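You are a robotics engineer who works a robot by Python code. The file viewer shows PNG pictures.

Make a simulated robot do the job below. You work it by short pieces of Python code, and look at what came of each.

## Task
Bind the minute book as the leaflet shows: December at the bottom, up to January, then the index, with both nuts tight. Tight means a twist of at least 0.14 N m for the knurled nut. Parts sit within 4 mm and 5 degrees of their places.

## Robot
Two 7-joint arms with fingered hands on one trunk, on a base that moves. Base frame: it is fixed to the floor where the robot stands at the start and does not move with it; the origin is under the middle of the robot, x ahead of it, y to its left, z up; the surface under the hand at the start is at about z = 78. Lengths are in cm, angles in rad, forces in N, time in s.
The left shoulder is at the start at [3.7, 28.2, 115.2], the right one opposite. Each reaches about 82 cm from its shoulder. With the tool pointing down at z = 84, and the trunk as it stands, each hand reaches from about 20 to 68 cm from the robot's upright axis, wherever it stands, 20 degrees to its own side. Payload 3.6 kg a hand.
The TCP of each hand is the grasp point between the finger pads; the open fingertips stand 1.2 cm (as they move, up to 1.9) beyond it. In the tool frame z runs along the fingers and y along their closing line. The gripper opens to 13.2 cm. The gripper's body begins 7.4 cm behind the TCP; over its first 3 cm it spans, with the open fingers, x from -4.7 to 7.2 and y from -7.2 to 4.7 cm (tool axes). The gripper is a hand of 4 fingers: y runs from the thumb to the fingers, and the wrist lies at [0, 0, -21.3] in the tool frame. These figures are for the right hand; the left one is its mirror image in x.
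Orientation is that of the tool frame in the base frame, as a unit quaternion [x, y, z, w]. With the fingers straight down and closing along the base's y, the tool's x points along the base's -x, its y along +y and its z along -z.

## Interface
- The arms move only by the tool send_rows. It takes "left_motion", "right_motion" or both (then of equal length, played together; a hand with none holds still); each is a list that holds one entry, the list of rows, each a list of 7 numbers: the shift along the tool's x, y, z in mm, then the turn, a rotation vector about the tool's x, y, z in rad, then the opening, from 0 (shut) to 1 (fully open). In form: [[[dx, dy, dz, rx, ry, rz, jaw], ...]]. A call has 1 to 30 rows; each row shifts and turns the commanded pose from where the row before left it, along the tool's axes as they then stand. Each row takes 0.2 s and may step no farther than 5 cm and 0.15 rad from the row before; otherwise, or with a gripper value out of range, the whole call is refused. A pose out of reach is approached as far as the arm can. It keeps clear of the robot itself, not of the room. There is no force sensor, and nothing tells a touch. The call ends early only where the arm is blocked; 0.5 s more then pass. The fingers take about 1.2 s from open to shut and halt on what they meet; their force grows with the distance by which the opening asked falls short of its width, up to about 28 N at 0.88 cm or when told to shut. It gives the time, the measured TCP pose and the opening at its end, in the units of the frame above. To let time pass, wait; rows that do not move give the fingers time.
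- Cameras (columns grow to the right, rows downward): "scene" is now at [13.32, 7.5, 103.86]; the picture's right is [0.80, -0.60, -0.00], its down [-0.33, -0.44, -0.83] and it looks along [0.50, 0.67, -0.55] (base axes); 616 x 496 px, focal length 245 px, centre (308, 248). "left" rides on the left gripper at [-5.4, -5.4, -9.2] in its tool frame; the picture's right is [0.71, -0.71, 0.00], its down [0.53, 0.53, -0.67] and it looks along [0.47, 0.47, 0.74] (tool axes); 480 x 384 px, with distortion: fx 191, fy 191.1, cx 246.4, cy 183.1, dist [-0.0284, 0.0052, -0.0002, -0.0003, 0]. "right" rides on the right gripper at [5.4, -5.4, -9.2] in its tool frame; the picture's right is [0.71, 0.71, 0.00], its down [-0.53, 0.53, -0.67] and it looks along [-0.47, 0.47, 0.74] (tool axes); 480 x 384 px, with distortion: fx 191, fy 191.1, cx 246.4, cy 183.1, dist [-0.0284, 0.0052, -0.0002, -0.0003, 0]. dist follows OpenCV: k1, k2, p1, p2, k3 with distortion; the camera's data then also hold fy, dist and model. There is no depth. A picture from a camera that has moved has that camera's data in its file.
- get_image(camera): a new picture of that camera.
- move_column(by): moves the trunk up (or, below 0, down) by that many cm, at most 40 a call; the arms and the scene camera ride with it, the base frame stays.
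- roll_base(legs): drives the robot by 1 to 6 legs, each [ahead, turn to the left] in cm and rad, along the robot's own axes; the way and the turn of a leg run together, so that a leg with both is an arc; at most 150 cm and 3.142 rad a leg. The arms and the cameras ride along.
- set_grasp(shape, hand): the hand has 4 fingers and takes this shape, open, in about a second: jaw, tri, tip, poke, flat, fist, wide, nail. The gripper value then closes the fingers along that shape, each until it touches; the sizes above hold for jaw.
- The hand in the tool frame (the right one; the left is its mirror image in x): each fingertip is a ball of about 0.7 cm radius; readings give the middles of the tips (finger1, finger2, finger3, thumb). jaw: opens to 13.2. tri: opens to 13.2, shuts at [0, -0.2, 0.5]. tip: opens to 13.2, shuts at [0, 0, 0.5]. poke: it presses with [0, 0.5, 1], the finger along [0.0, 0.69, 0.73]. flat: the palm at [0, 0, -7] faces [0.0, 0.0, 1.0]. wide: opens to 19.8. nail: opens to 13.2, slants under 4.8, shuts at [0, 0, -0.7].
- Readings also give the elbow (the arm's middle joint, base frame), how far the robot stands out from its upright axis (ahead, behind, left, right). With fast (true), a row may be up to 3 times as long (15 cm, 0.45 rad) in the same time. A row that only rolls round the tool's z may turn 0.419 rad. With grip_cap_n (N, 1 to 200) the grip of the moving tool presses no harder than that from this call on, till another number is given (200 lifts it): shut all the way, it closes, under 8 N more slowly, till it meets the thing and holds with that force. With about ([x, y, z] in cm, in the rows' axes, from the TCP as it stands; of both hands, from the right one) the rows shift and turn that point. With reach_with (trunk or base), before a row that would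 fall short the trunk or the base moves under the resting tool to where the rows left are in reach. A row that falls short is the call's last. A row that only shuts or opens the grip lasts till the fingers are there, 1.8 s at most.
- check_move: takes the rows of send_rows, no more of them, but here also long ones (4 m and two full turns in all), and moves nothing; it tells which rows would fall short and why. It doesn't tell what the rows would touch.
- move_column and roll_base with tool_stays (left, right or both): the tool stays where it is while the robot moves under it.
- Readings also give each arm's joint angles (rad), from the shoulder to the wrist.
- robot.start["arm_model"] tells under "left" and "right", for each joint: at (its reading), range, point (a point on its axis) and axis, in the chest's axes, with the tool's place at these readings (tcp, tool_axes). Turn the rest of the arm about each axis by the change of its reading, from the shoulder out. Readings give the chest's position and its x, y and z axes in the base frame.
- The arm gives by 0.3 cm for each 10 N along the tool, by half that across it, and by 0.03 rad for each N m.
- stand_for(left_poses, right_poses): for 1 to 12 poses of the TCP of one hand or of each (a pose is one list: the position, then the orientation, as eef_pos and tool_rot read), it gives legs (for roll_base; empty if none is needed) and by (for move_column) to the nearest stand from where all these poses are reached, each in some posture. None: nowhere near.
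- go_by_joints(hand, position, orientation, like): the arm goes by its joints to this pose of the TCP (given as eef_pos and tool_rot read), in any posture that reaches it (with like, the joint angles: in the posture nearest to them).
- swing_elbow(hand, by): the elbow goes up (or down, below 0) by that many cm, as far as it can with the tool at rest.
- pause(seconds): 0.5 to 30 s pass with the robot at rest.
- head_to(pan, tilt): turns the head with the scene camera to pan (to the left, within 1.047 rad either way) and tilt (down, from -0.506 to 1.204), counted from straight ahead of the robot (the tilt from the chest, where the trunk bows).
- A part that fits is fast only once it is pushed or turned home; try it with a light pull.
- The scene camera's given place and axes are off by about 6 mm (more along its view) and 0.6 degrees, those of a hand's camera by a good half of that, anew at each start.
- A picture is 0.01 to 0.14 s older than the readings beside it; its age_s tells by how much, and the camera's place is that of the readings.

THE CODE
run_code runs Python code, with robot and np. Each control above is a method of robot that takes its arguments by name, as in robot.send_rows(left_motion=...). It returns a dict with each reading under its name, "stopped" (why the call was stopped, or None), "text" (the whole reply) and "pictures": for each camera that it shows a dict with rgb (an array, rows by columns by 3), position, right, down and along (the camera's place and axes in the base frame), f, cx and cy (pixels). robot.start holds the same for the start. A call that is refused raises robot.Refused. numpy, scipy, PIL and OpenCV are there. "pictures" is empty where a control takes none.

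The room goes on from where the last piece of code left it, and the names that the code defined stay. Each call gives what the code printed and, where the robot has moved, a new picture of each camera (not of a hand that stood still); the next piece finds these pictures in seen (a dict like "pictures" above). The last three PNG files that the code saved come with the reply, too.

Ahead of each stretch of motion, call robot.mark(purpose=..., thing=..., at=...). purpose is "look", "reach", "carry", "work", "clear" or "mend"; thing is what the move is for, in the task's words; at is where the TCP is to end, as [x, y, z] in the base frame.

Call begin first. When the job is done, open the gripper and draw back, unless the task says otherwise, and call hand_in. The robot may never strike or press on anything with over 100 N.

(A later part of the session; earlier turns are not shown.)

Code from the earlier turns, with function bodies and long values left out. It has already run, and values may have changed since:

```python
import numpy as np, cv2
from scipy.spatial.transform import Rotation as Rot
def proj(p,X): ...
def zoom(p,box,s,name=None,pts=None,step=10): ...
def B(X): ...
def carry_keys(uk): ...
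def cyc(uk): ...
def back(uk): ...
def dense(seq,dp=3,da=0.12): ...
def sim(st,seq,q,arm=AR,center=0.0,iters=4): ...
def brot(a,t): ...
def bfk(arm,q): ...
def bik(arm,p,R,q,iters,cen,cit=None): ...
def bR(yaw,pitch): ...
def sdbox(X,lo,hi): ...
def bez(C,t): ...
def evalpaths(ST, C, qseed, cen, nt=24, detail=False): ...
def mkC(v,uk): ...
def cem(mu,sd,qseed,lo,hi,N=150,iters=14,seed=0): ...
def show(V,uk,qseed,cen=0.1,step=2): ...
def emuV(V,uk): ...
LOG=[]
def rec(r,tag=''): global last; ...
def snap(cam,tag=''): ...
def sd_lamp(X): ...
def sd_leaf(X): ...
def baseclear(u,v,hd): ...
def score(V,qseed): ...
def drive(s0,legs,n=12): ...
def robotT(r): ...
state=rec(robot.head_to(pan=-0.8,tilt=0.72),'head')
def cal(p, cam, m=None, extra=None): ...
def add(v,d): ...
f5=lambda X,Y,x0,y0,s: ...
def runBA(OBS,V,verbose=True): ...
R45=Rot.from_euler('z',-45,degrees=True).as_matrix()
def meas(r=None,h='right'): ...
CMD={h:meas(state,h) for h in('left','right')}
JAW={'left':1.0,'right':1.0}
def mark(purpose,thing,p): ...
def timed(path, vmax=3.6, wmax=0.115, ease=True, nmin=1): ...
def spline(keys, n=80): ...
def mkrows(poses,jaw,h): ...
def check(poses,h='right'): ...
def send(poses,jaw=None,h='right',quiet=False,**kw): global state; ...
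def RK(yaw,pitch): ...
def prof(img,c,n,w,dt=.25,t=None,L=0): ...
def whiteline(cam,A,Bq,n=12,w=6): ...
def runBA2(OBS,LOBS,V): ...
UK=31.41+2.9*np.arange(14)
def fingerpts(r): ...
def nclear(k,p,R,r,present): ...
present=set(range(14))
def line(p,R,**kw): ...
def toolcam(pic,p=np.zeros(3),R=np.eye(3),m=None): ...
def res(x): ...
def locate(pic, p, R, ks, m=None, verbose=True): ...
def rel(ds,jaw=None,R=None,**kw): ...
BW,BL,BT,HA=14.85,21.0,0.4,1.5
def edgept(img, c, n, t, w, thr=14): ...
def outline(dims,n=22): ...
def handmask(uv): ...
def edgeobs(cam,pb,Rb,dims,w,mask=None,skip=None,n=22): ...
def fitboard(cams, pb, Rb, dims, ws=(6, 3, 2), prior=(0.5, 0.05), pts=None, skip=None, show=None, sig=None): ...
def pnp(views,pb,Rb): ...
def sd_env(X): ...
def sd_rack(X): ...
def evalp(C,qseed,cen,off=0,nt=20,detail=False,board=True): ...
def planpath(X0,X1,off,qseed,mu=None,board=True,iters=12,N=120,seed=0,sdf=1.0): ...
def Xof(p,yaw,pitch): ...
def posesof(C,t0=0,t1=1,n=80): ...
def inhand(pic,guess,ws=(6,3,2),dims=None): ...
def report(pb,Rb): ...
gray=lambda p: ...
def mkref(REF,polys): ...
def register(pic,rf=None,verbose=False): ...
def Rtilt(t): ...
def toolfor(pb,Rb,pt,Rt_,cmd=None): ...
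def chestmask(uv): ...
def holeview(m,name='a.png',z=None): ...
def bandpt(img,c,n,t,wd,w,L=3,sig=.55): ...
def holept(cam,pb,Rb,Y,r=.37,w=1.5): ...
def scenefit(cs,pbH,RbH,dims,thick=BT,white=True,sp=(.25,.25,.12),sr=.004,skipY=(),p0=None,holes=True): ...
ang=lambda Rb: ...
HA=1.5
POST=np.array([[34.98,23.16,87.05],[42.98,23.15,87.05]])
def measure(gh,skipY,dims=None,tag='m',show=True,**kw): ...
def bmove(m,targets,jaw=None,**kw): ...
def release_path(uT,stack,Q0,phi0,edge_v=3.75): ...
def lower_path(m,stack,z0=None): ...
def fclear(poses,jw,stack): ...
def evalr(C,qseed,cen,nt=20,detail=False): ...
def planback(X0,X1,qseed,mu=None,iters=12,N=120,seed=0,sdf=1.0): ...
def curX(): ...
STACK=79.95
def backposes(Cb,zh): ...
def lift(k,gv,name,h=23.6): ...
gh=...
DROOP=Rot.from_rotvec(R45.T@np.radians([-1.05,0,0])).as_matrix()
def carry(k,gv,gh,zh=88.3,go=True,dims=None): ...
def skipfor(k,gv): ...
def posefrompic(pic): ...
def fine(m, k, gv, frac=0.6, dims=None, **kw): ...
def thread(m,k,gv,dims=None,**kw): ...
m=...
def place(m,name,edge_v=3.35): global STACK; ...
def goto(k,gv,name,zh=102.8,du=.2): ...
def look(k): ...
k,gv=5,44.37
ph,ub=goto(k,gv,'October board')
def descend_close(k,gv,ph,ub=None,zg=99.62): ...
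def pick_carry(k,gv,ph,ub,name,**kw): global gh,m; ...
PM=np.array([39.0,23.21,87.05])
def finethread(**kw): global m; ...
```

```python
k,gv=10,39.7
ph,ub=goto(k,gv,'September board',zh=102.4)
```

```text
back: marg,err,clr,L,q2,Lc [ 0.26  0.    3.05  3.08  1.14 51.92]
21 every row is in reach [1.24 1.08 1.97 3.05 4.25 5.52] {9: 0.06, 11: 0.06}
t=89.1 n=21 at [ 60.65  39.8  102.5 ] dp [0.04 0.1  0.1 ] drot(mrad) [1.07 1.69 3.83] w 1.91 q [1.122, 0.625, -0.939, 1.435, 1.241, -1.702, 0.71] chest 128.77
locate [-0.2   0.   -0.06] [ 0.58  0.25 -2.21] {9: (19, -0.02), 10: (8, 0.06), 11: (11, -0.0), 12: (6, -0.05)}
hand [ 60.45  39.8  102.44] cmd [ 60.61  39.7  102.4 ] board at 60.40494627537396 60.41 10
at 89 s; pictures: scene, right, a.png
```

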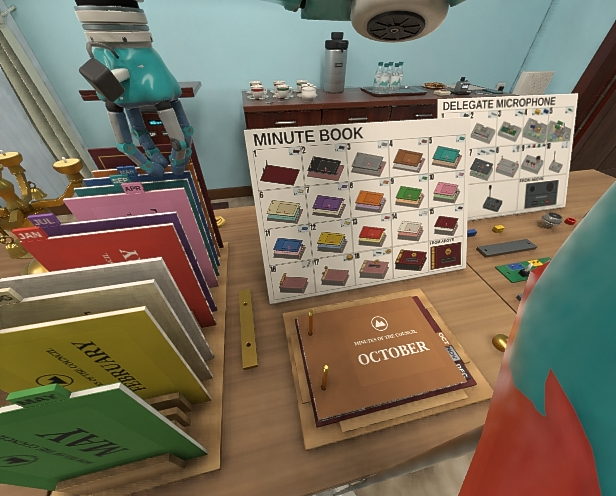

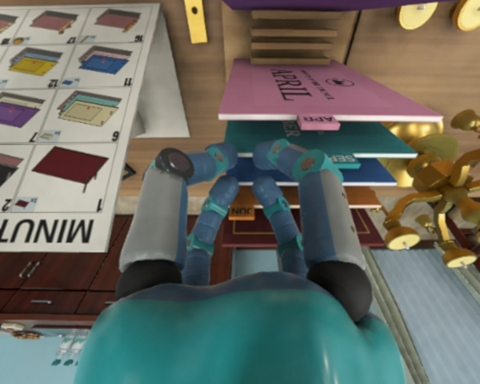

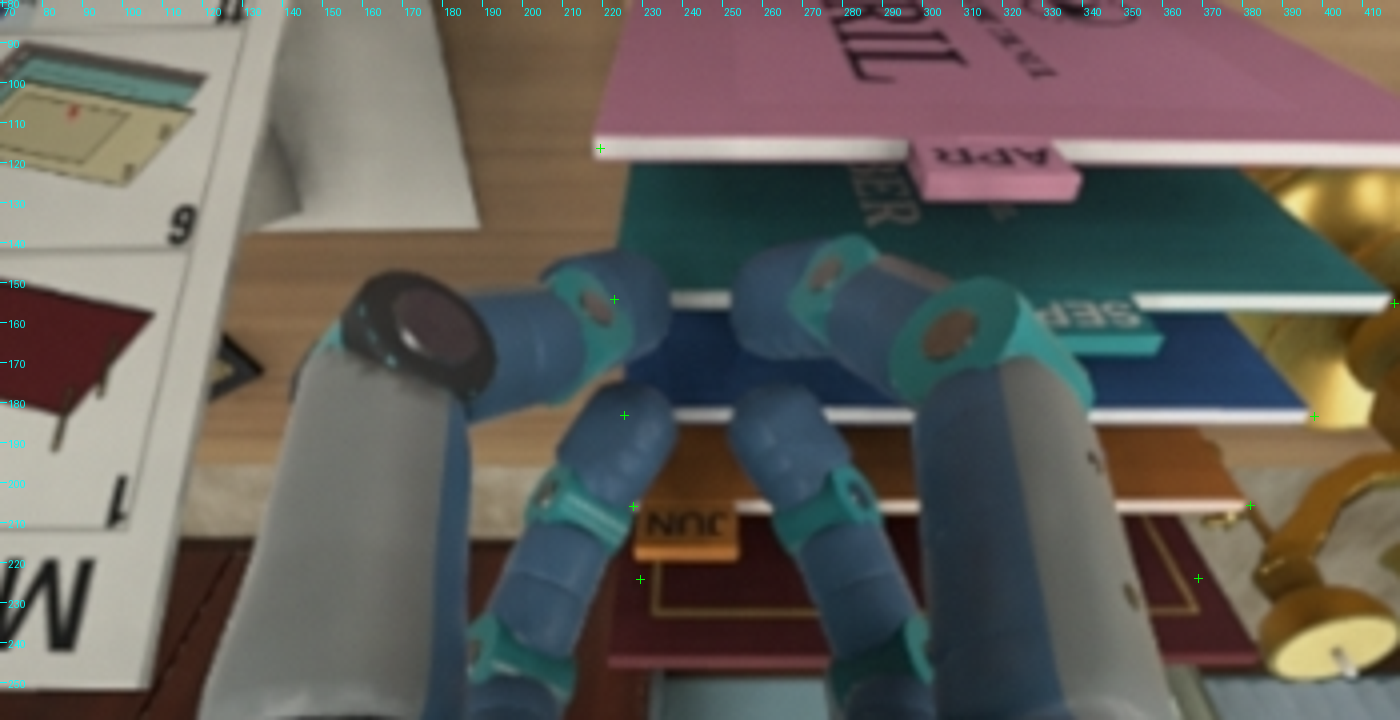

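```python
pick_carry(k,gv,ph,ub,'September board')
```

```text
t=91.9 n=6 at [60.67 39.85 99.58] dp [ 0.08  0.22 -0.02] drot(mrad) [2.76 0.63 1.88] w 0.62 q [1.086, 0.604, -0.962, 1.405, 1.201, -1.651, 0.695] chest 128.77
[[0.76, -0.05, 0.55], [0.06, 0.87, 0.45], [-0.79, -0.01, 0.43], [0.0, -0.75, 0.35]]
t=94.3 n=9 at [ 60.54  39.74 123.07] dp [-0.06  0.11 -0.13] drot(mrad) [1.07 1.69 1.88] w 0.63 q [1.616, 0.785, -1.107, 1.37, 1.703, -1.813, 0.74] chest 129.01
holes in hand [ 4.64 -0.78 19.17] edge [ 5.71 -0.09 -0.29] tilt deg [ 1.98 -3.19  1.86]
[[(22, -0.05), (10, 0.01), (18, 0.04), (22, 0.03)]] [[0.76, -0.05, 0.55], [0.07, 0.82, 0.44], [-0.81, -0.02, 0.37], [0.0, -0.75, 0.35]]
marg,err,clr,L,q2,Lc [ 0.19  0.    2.45  5.41  1.19 91.12]
28 every row is in reach min clear 2.4
t=100.4 n=28 at [33.24  4.13 88.69] dp [-0.11  0.31 -0.11] drot(mrad) [3.7  0.77 6.17] w 0.61 q [-0.89, 0.546, 0.042, 1.646, 2.423, -1.311, -0.016] chest 128.7
holes in hand [ 4.53 -0.22 19.32] edge [ 5.66  0.06 -0.14] tilt deg [ 0.75 -3.35  2.26]
 hand  [38.7  23.19 87.84] [-2.96  0.42  0.52] [[(22, -0.09), (10, -0.06), (18, 0.06), (22, 0.08)]]
 scene [38.67 23.4  88.  ] [-3.03  0.46  0.51] off [-0.03  0.21  0.16] [(14, -0.05), (6, 0.04), (14, 0.01), (14, 0.03), [-0.09, 0.0], [-0.1, 0.01]]
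at 100 s; pictures: scene, right, a.png, b.png
```

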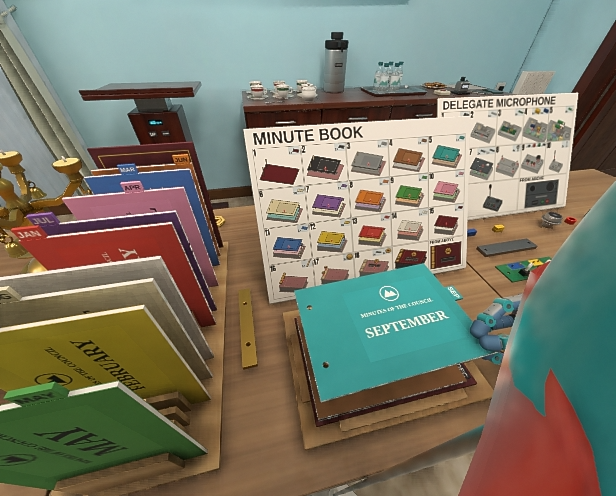

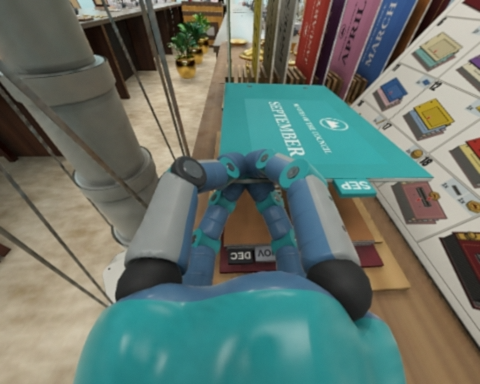

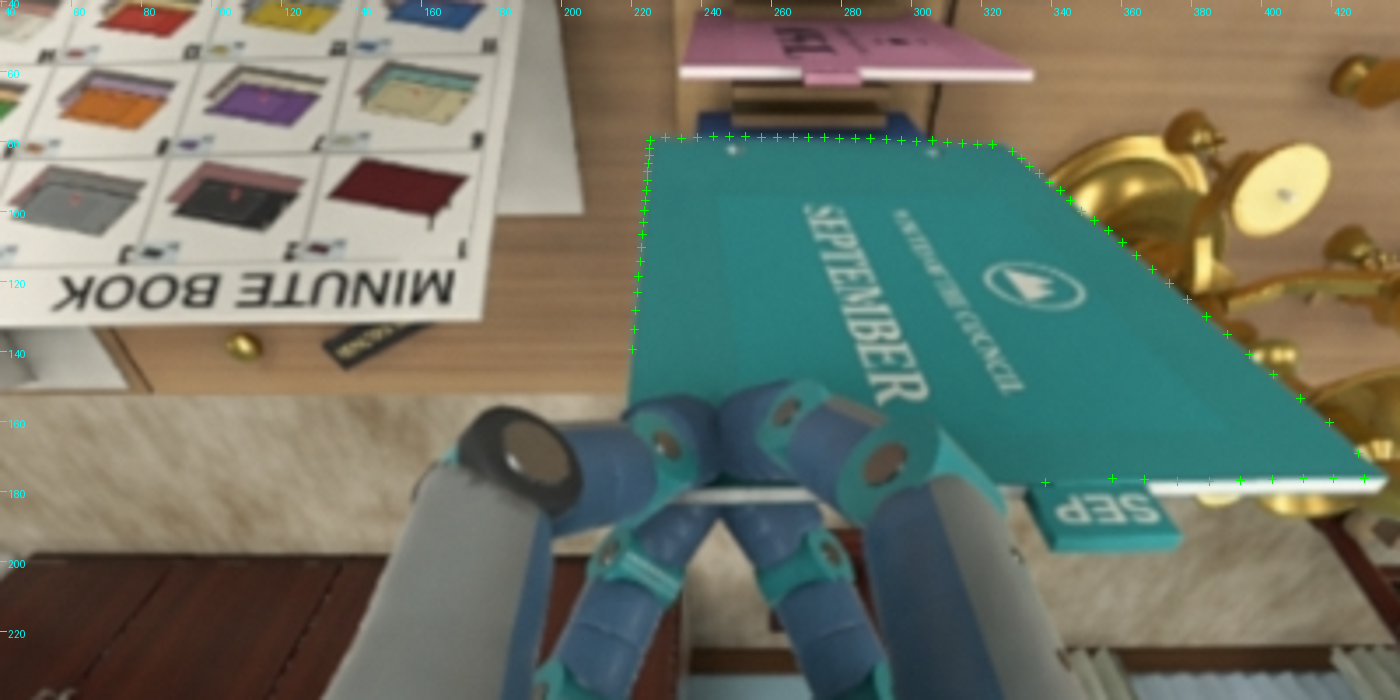

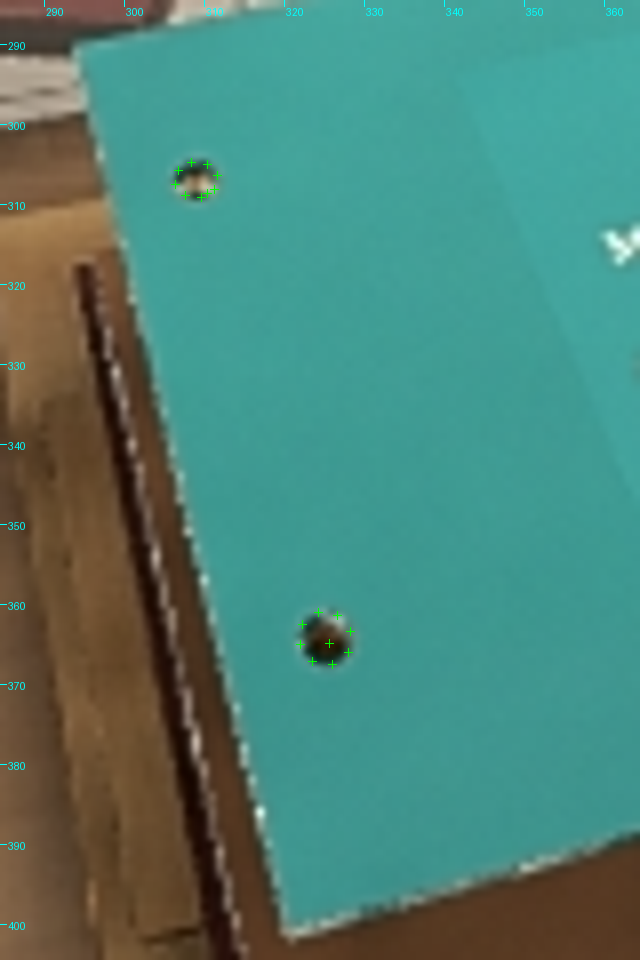

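```python
BEHIND=[(t,r['pictures']['right']) for t,r in LOG if t=='lift' and 'right' in r['pictures']][-1:]
finethread()
```

```text
t=101.1 n=3 at [33.29  4.12 88.6 ] dp [-0.16  0.31  0.04] drot(mrad) [-2.52 -0.88 -0.5 ] w 0.61 q [-0.894, 0.539, 0.047, 1.649, 2.419, -1.299, -0.024] chest 128.7
holes in hand [ 4.49 -0.24 19.28] edge [ 5.68  0.04 -0.18] tilt deg [ 0.74 -3.51  2.35]
 hand  [39.02 23.05 87.64] [-3.49 -0.03 -0.22] [[(22, -0.05), (10, -0.09), (18, 0.03), (22, 0.02)]]
 scene [39.04 23.32 87.79] [-3.48 -0.05 -0.17] off [0.03 0.27 0.14] [(14, 0.03), (6, 0.01), (14, 0.04), (14, -0.02), [-0.07, -0.23], [0.03, 0.04]]
 err [0.04 0.11] -0.17
t=102.5 n=5 at [33.42  3.86 86.95] dp [-0.05  0.14  0.09] drot(mrad) [12.78 -0.36 -3.61] w 0.63 q [-0.859, 0.527, 0.035, 1.581, 2.409, -1.318, -0.047] chest 128.7
holes in hand [ 4.09 -0.4  19.55] edge [5.2  1.15 0.14] tilt deg [ 4.79 -2.9  -8.62]
 hand  [38.76 23.08 86.03] [ -0.02 -11.04  -0.32] [[(4, -0.13), (4, -0.01), (15, -0.04), (22, 0.01)]]
 scene [39.02 23.11 86.17] [  0.23 -11.08  -0.22] off [0.26 0.03 0.15] [(7, 0.02), (4, 0.28), (0, None), (13, 0.03)]
at 102 s; pictures: scene, right, a.png, b.png
```

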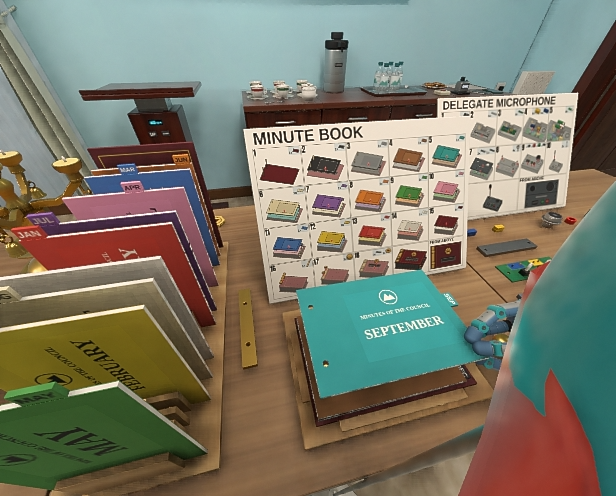

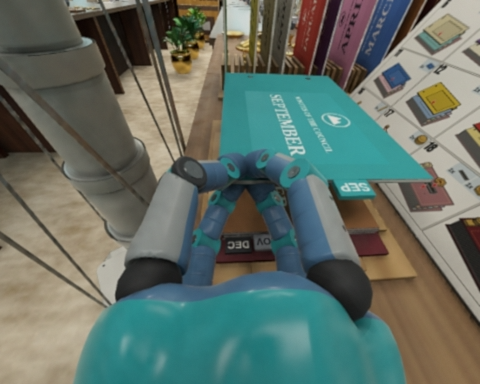

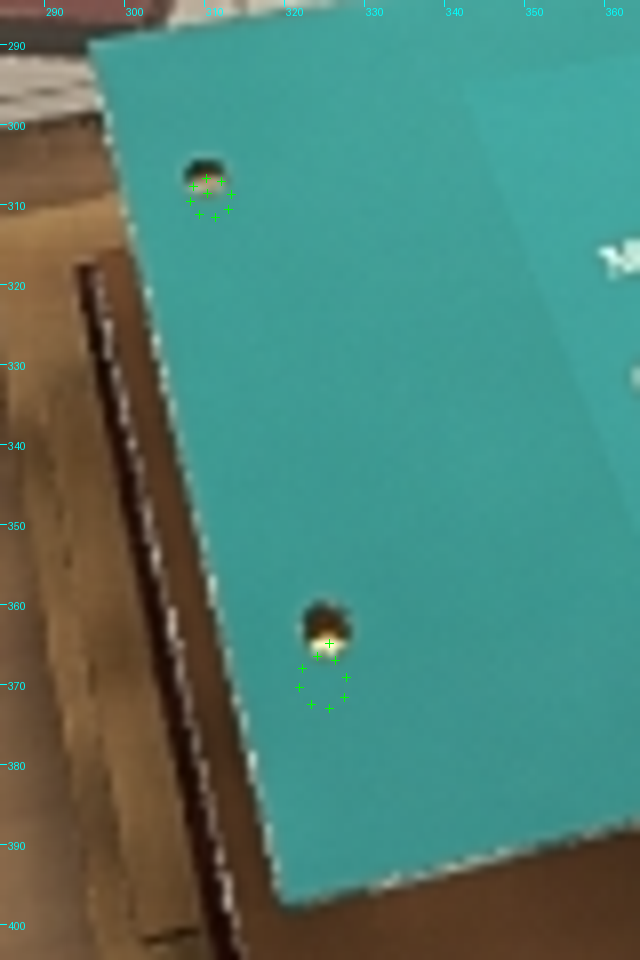

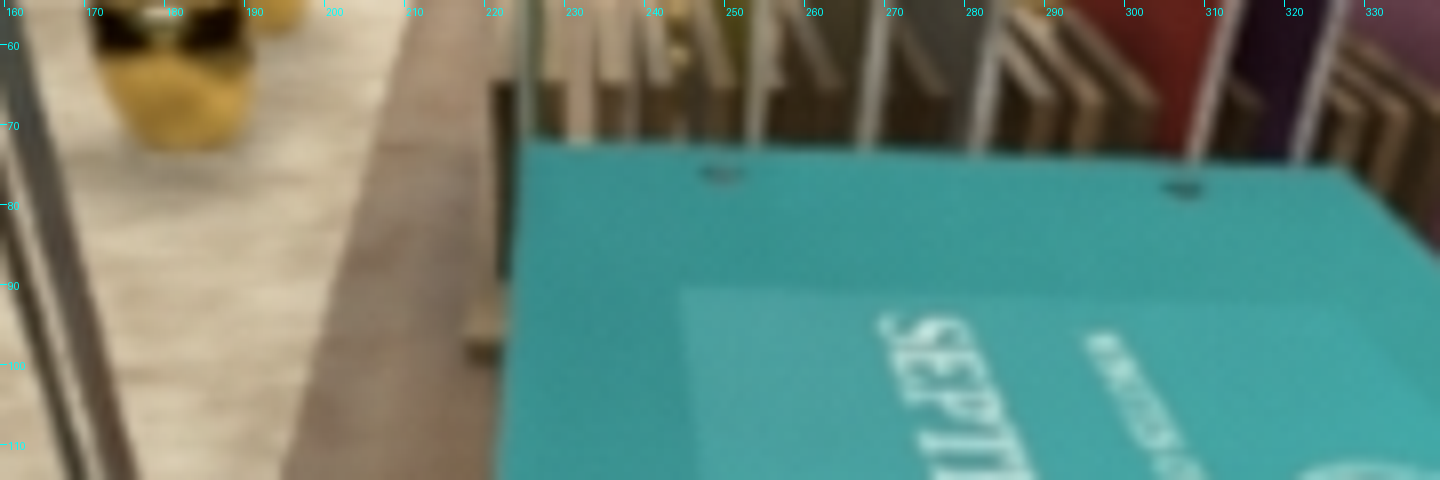

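```python
UPT=Rot.from_rotvec(R45.T@np.radians([4.2,0,0])).as_matrix()
g=(UPT@DROOP@gh[0],UPT@DROOP@gh[1])
m=measure(g,skipfor(k,gv));holeview(m);zoom(m['pic'],(200,50,450,220),6,'b.png',pts=m['obsH'][0][1]);zoom(m['cs'],(300,295,335,375),14,'c.png',pts=proj(m['cs'],POST))
print(state['right_fingertips'])
```

```text
holes in hand [ 4.57 -1.44 19.2 ] edge [ 5.68  0.13 -0.2 ] tilt deg [ 4.54 -3.37  2.31]
 hand  [39.17 22.79 87.11] [ 0.06 -0.1  -0.29] [[(22, -0.01), (8, -0.01), (18, 0.03), (22, -0.0)]]
 scene [39.16 23.15 87.25] [ 0.01 -0.05 -0.35] off [-0.01  0.36  0.14] [(14, 0.02), (6, 0.0), (14, 0.05), (13, -0.01), [-0.01, -0.51], [0.01, -0.03]]
[[0.74, -0.02, 0.33], [0.07, 0.82, 0.44], [-0.81, -0.02, 0.37], [0.0, -0.75, 0.35]]
at 102 s; pictures: a.png, b.png, c.png
```

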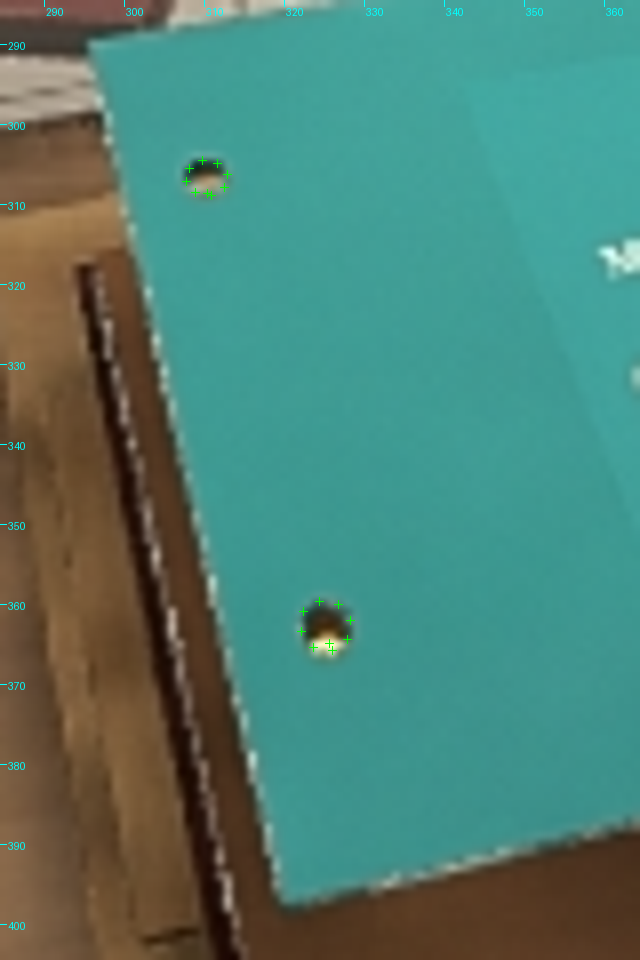

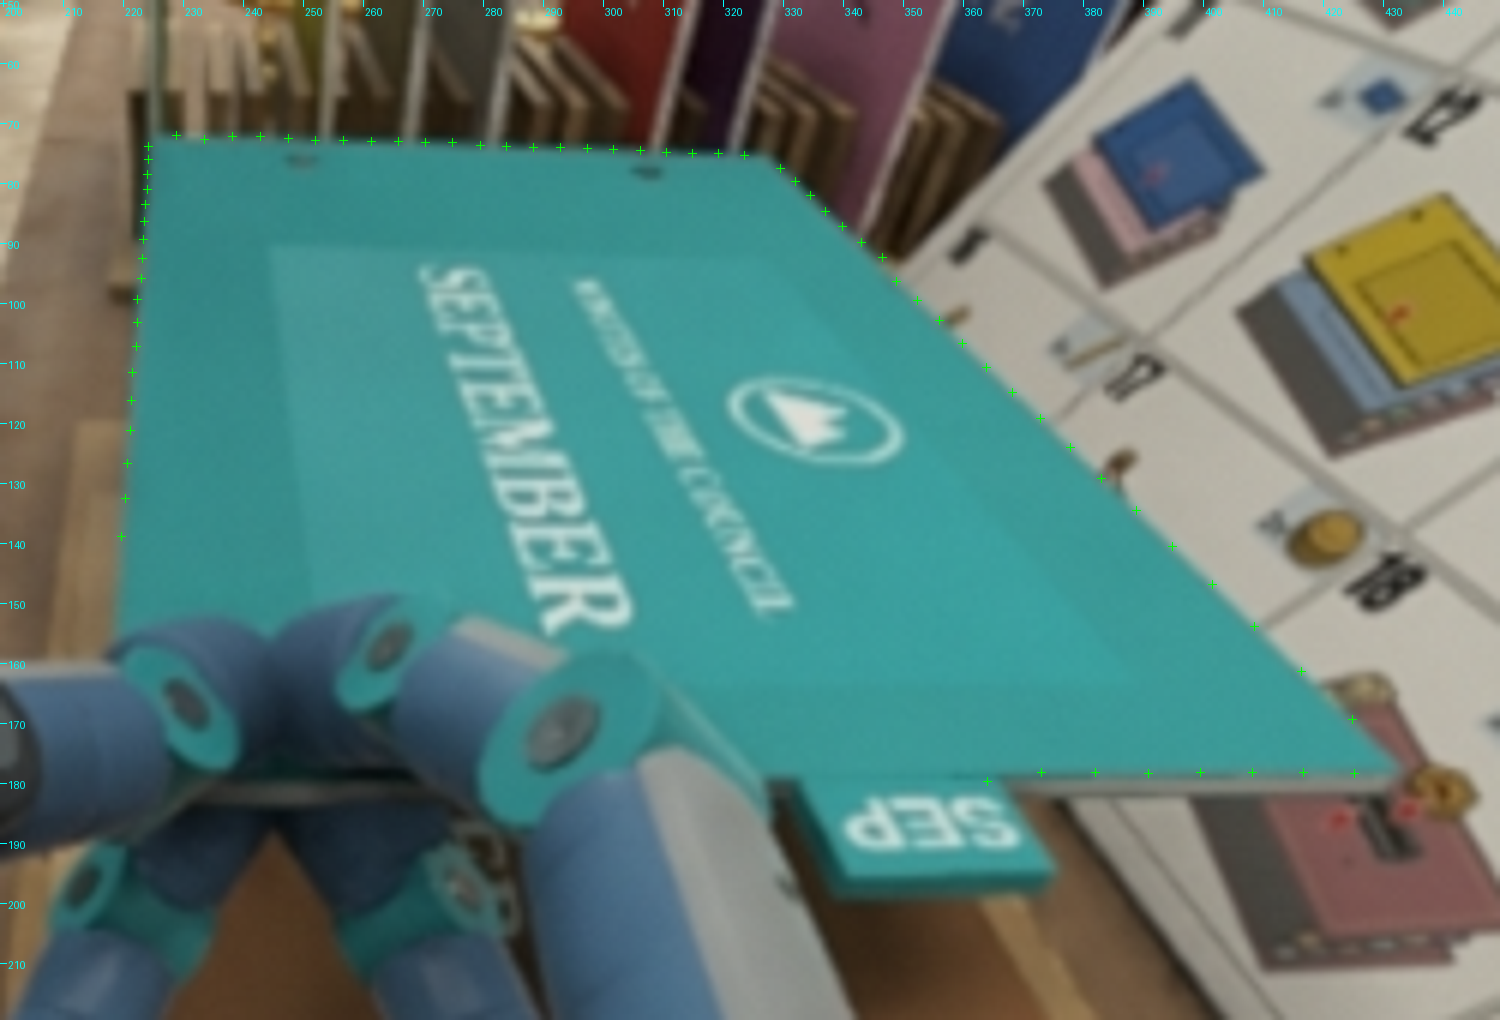

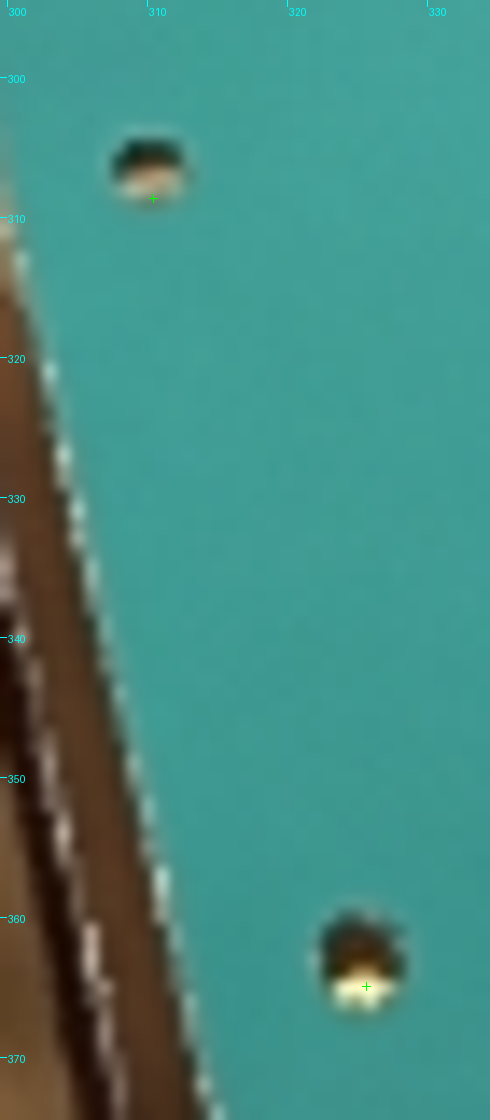

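```python
mark('mend','September board',CMD['right'][0]+[-.2,.05,0])
rel([(-.1,.03,0),(-.21,.05,0),(-.21,.05,0)])
def measure2(ghs,skipY,**kw):
    # try several tilt guesses, keep the one with most inliers
    pic=snap('right','try');best_=None
    for a in(0,-2,-4,2):
        U=Rot.from_rotvec(R45.T@np.radians([a,0,0])).as_matrix();pbh,Rbh,info,obs=inhand(pic,(U@ghs[0],U@ghs[1]),ws=(5,3,2),dims=kw.get('dims'))
        o=obs[0];r=((proj(toolcam(pic),pbh+o[0]@Rbh.T)-o[1])*o[2]).sum(1);s=(np.abs(r)<.4).sum()
        if best_ is None or s>best_[0]:best_=(s,(pbh,Rbh))
    return measure(best_[1],skipY,**kw)
m=measure2(m['gh'],skipfor(k,gv),holes=False);holeview(m);zoom(m['pic'],(200,55,380,115),8,'b.png')
```

```text
t=103.3 n=3 at [33.14  3.93 86.83] dp [-0.11  0.17 -0.03] drot(mrad) [13.42 -3.68 -2.87] w 0.63 q [-0.862, 0.524, 0.035, 1.585, 2.409, -1.316, -0.049] chest 128.7
holes in hand [ 4.7  -1.41 19.19] edge [ 5.68  0.13 -0.23] tilt deg [ 4.46 -2.99  2.41]
 hand  [39.01 22.84 87.  ] [ 0.03 -0.21 -0.63] [[(22, 0.01), (11, -0.04), (18, 0.02), (22, -0.02)]]
 scene [39.16 23.17 87.24] [-0.07 -0.08 -0.83] off [0.15 0.33 0.24] [(14, -0.01), (6, -0.04), (14, 0.0), (14, -0.02)]
at 103 s; pictures: scene, a.png, b.png
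```

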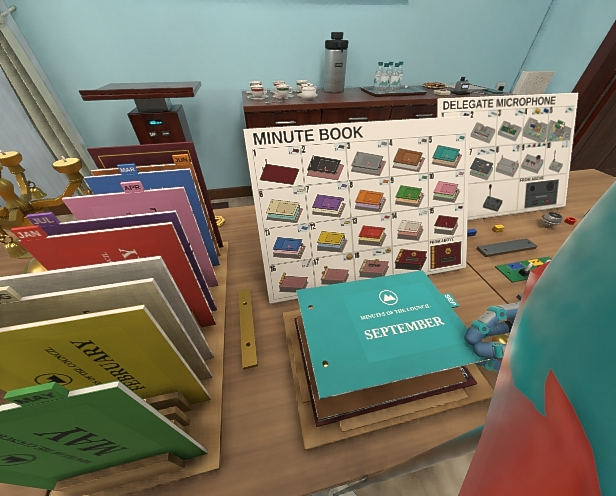

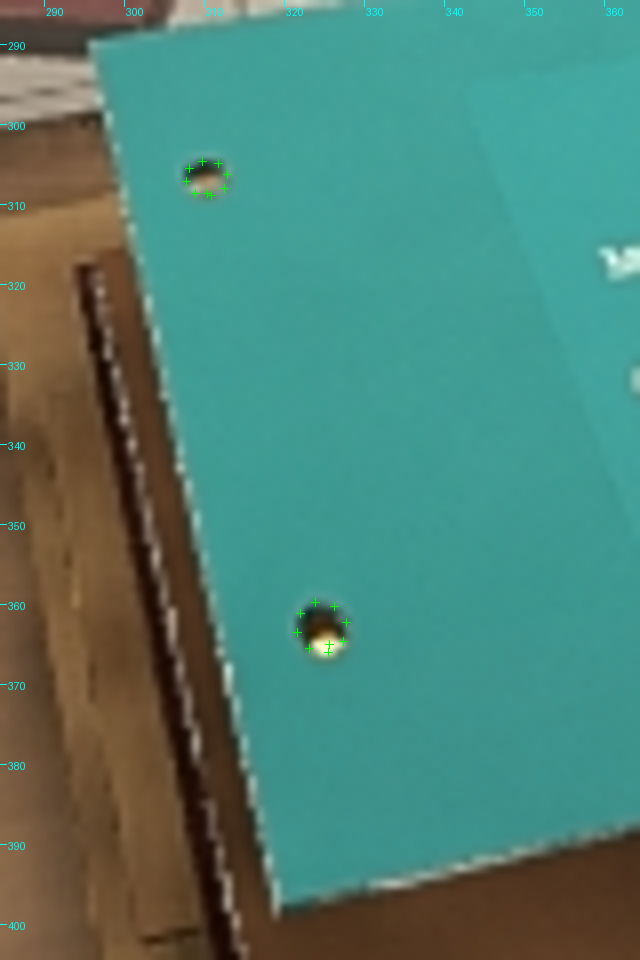

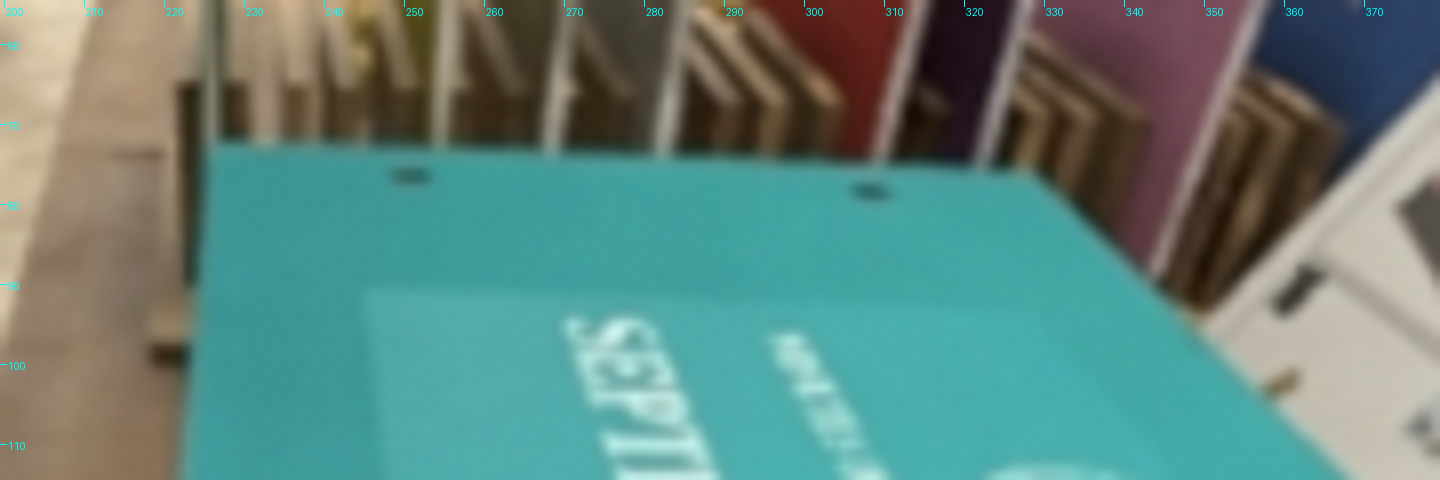

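```python
p0,R0=CMD['right'];Ru=Rot.from_euler('x',1.2,degrees=True).as_matrix()
mark('mend','September board',p0+[0,0,1.45])
send([(p0+[0,0,1.45*f],Rot.from_euler('x',1.2*f,degrees=True).as_matrix()@R0) for f in(.4,.8,1,1)])
m=measure2(m['gh'],skipfor(k,gv));holeview(m)
```

```text
t=104.2 n=4 at [33.18  4.03 88.33] dp [-0.08  0.27  0.02] drot(mrad) [-4.17 -0.96  1.23] w 0.6 q [-0.89, 0.536, 0.049, 1.641, 2.414, -1.306, -0.024] chest 128.7
holes in hand [ 4.68 -0.45 19.28] edge [ 5.67  0.08 -0.18] tilt deg [ 1.5  -2.92  2.35]
 hand  [39.   23.   87.59] [-2.74 -0.03 -0.53] [[(22, -0.02), (11, 0.04), (18, 0.0), (22, -0.01)]]
 scene [39.05 23.22 87.79] [-2.75  0.03 -0.56] off [0.05 0.23 0.2 ] [(14, -0.04), (6, -0.03), (14, 0.08), (14, -0.03), [-0.09, -0.25], [-0.11, 0.04]]
at 104 s; pictures: scene, right, a.png
```

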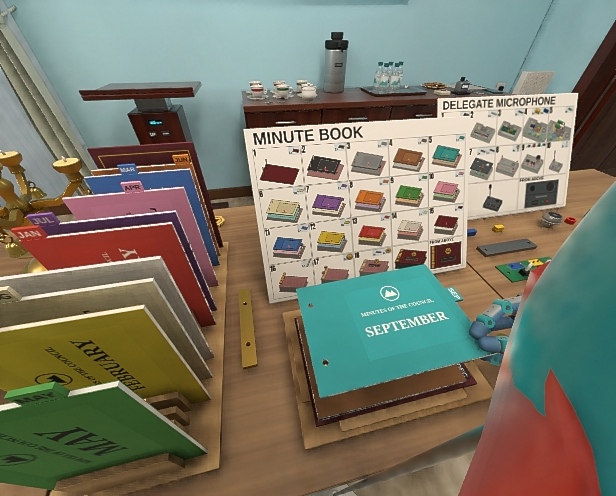

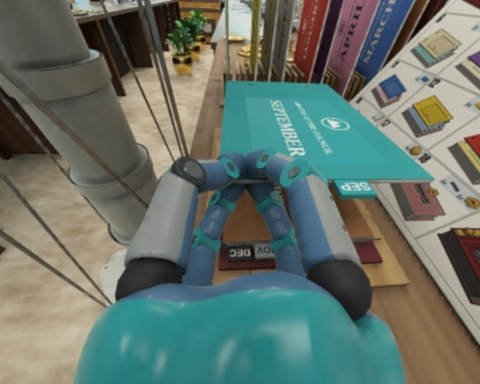

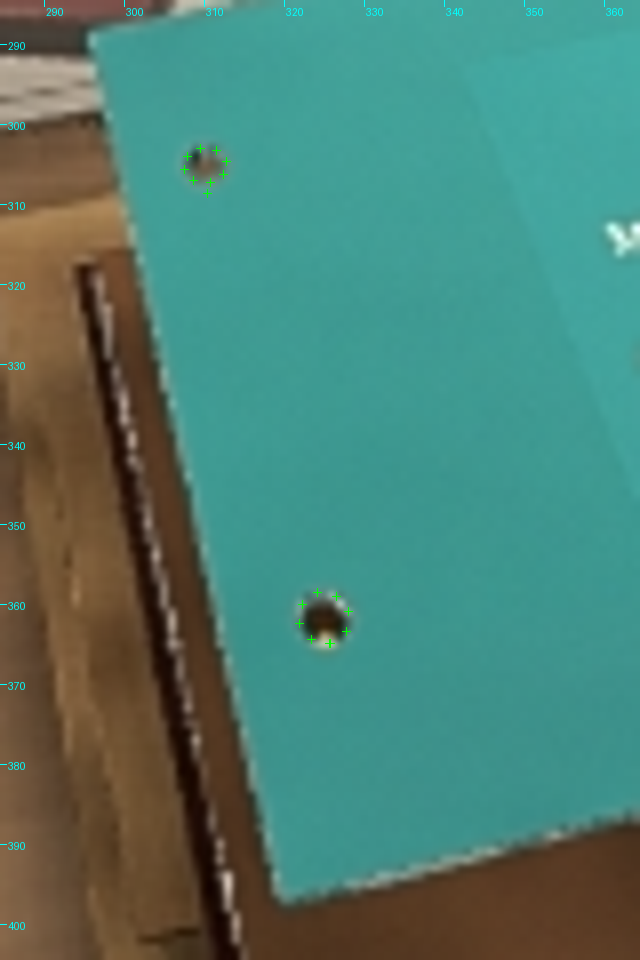

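```python
def sink(m,z,aim=(0,0),t=3.2,n=3):
    tp,tR=toolfor(m['pb'],m['Rb'],np.r_[PM[:2]+aim,z],Rtilt(t));p0,R0=CMD['right']
    send([(np.r_[tp[:2],p0[2]+(tp[2]-p0[2])*f],tR) for f in np.linspace(0,1,n+1)[1:]])
sink(m,87.45,aim=(-.13,.03))
m=measure(m['gh'],skipfor(k,gv),holes=False);print(m['pb'][:2]-PM[:2]);holeview(m)
```

```text
t=105.2 n=3 at [33.21  3.92 88.03] dp [-0.05  0.19 -0.1 ] drot(mrad) [ 0.79  2.78 -0.81] w 0.6 q [-0.883, 0.539, 0.044, 1.63, 2.409, -1.311, -0.024] chest 128.7
holes in hand [ 4.69 -0.43 19.27] edge [ 5.66  0.06 -0.2 ] tilt deg [ 1.41 -2.87  2.37]
 hand  [38.9  22.91 87.2 ] [-2.99  0.19 -0.13] [[(22, -0.06), (11, 0.02), (18, 0.03), (22, 0.03)]]
 scene [38.89 23.25 87.43] [-3.08  0.14 -0.07] off [-0.01  0.34  0.23] [(14, 0.01), (6, -0.03), (14, -0.01), (14, -0.07)]
[-0.11  0.04]
at 105 s; pictures: scene, a.png
```

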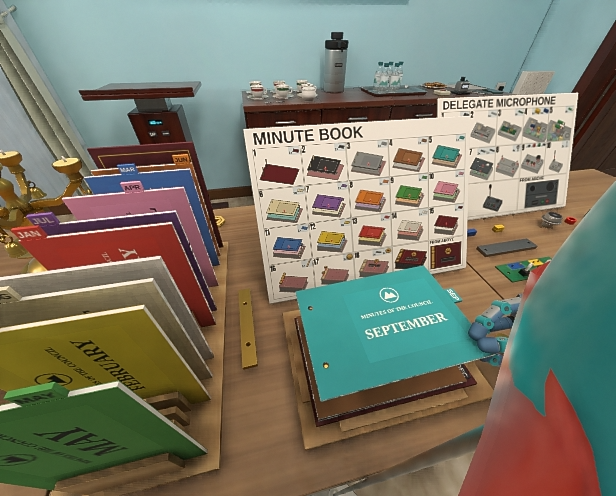

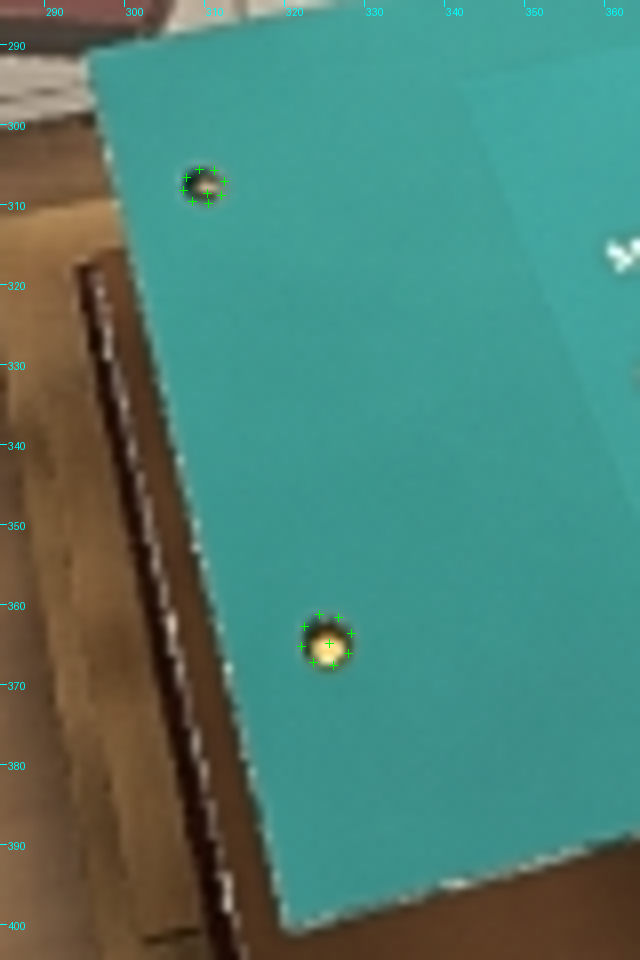

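```python
def thread(m,k,gv,dims=None,aim=(0,0),**kw):
    z=m['pb'][2];zs=[(z-.15,3.2),(86.95,3.3),(86.5,3.7),(86.05,4.1),(85.7,4.5)]
    if z>87.65:zs=[(z-.15,3.2),(87.3,3.2)]+zs[1:]
    send([toolfor(m['pb'],m['Rb'],np.r_[PM[:2]+aim,z],Rtilt(t)) for z,t in zs])
    kw['holes']=False
    m=measure2(m['gh'],skipfor(k,gv),dims=dims,**kw);holeview(m);zoom(m['pic'],(160,55,340,115),8,'b.png');return m
mark('carry','September board',[33.3,4,84.5])
m=thread(m,k,gv,aim=(-.05,.02))
```

```text
t=106.6 n=5 at [33.36  3.88 86.81] dp [ 0.01  0.15 -0.06] drot(mrad) [-0.47 -3.12  0.37] w 0.6 q [-0.859, 0.546, 0.021, 1.588, 2.403, -1.293, -0.056] chest 128.85
holes in hand [ 4.67 -0.49 19.2 ] edge [ 5.69  0.05 -0.26] tilt deg [ 1.51 -3.01  2.61]
 hand  [38.98 22.79 85.59] [-4.38 -0.05  0.13] [[(22, -0.04), (11, -0.15), (18, 0.02), (22, 0.0)]]
 scene [38.94 23.18 85.72] [-4.51  0.04 -0.08] off [-0.04  0.39  0.14] [(14, -0.02), (6, -0.06), (14, -0.0), (12, 0.03)]
at 107 s; pictures: scene, right, a.png, b.png
```

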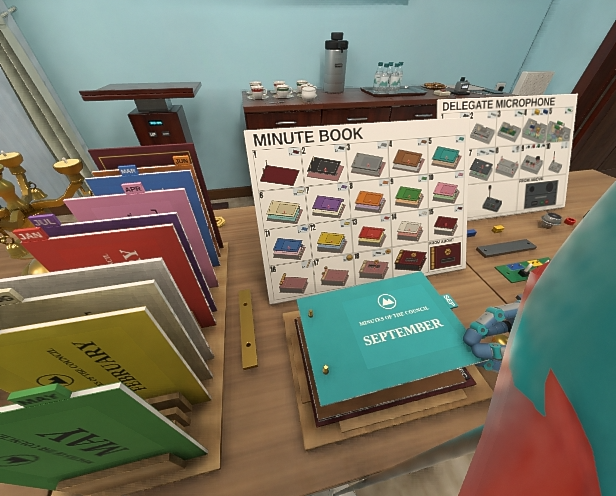

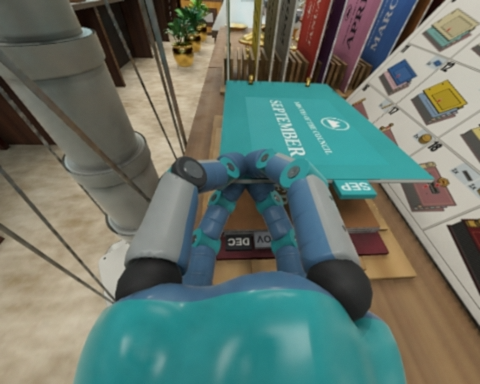

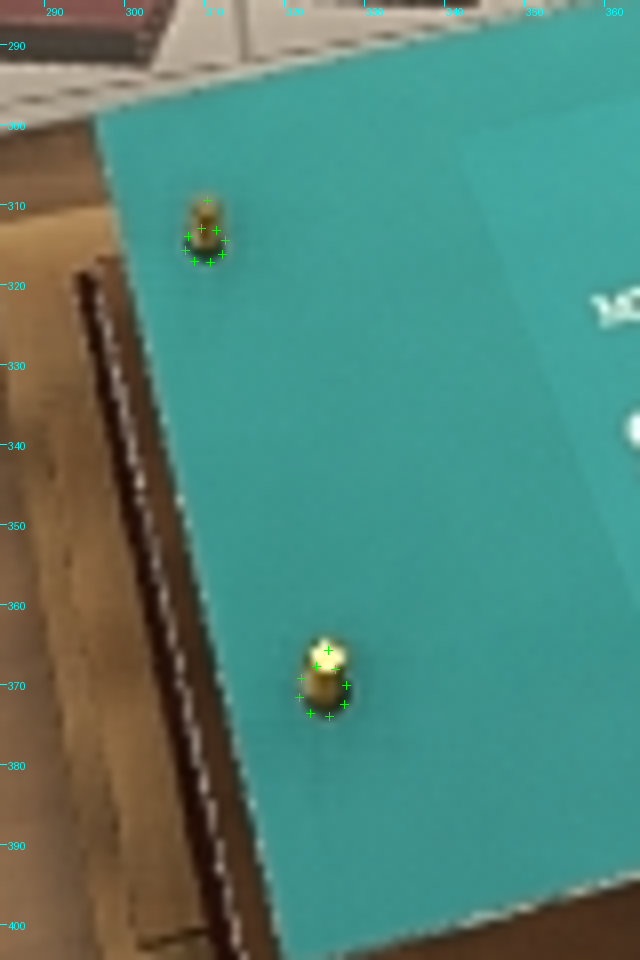

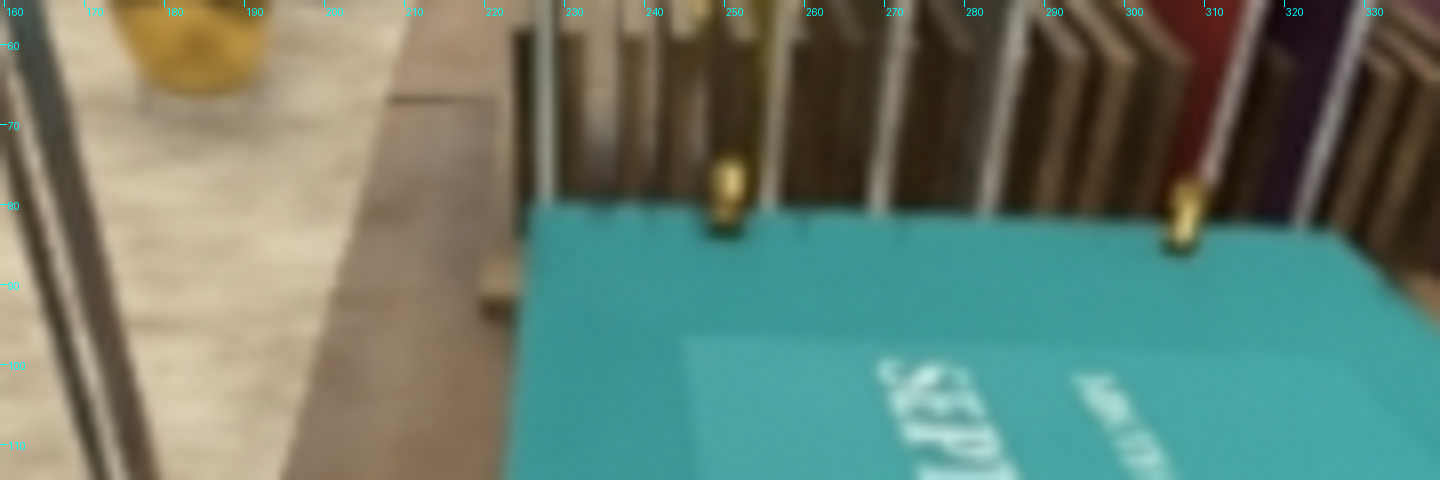

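```python
PM=np.array([38.97,23.2,87.05])
def place(m,name,dz=.4):
    global STACK
    lp=lower_path(m,STACK);p,R=lp[-1];Rn=R@R45.T;Q0=p+.5*Rn[:,2]+.6*Rn[:,1];phi0=np.degrees(np.arcsin(-Rn[2,2]))
    rp,jw=release_path(Q0[0],STACK-.1,Q0,phi0,edge_v=Q0[1]-.85)
    dv=Rot.from_matrix(R@RK(-90,90-phi0).T).as_rotvec()
    rp=[(a,Rot.from_rotvec(dv*f).as_matrix()@b) for (a,b),f in zip(rp,(1,1,.9,.7,.5,.3,.15,0,0,0))]
    fc=fclear(lp+rp,[0]*len(lp)+jw,STACK);ck=check(lp+rp);print(Q0,phi0.round(1),fc.min().round(2),ck)
    assert fc.min()>0 and ck.startswith('every')
    send(lp+rp[:5],[0]*len(lp)+jw[:5],quiet=True)
    mark('clear',name,rp[-1][0]);send(rp[5:],jw[5:])
    STACK+=dz
    sn=snap('scene','rel');zoom(sn,(270,260,520,460),4,'b.png');return sn
place(m,'September board');present.discard(10)
k,gv=3,44.3
ph,ub=goto(k,gv,'August board',zh=102.4)
```

```text
[33.46  4.21 84.01] 8.3 0.18 every row is in reach
t=110.3 n=5 at [33.44  0.5  83.48] dp [-0.02  0.19  0.01] drot(mrad) [ 4.09 -1.63  0.2 ] w 2.28 q [-0.979, 0.735, 0.002, 1.819, 2.112, -0.89, 0.232] chest 128.85
back: marg,err,clr,L,q2,Lc [ 0.16  0.    3.06  3.33  0.95 51.82]
24 every row is in reach [1.05 1.3  2.48 3.96 5.68 7.58] {2: 0.06, 4: 0.06}
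t=115.5 n=24 at [ 40.43  44.5  102.41] dp [0.12 0.2  0.01] drot(mrad) [ 2.13  3.39 -0.07] w 1.93 q [1.239, 0.415, -1.175, 1.796, 1.306, -1.672, 1.353] chest 128.77
locate [-0.25  0.    0.01] [ 0.07  0.55 -0.26] {2: (17, 0.0), 3: (3, 0.06), 4: (5, -0.09), 6: (9, -0.31), 7: (12, 1.69), 9: (8, -0.39)}
hand [ 40.18  44.5  102.42] cmd [ 40.31  44.3  102.4 ] board at 40.10572472540247 40.11 4
at 116 s; pictures: scene, right, b.png, a.png
```

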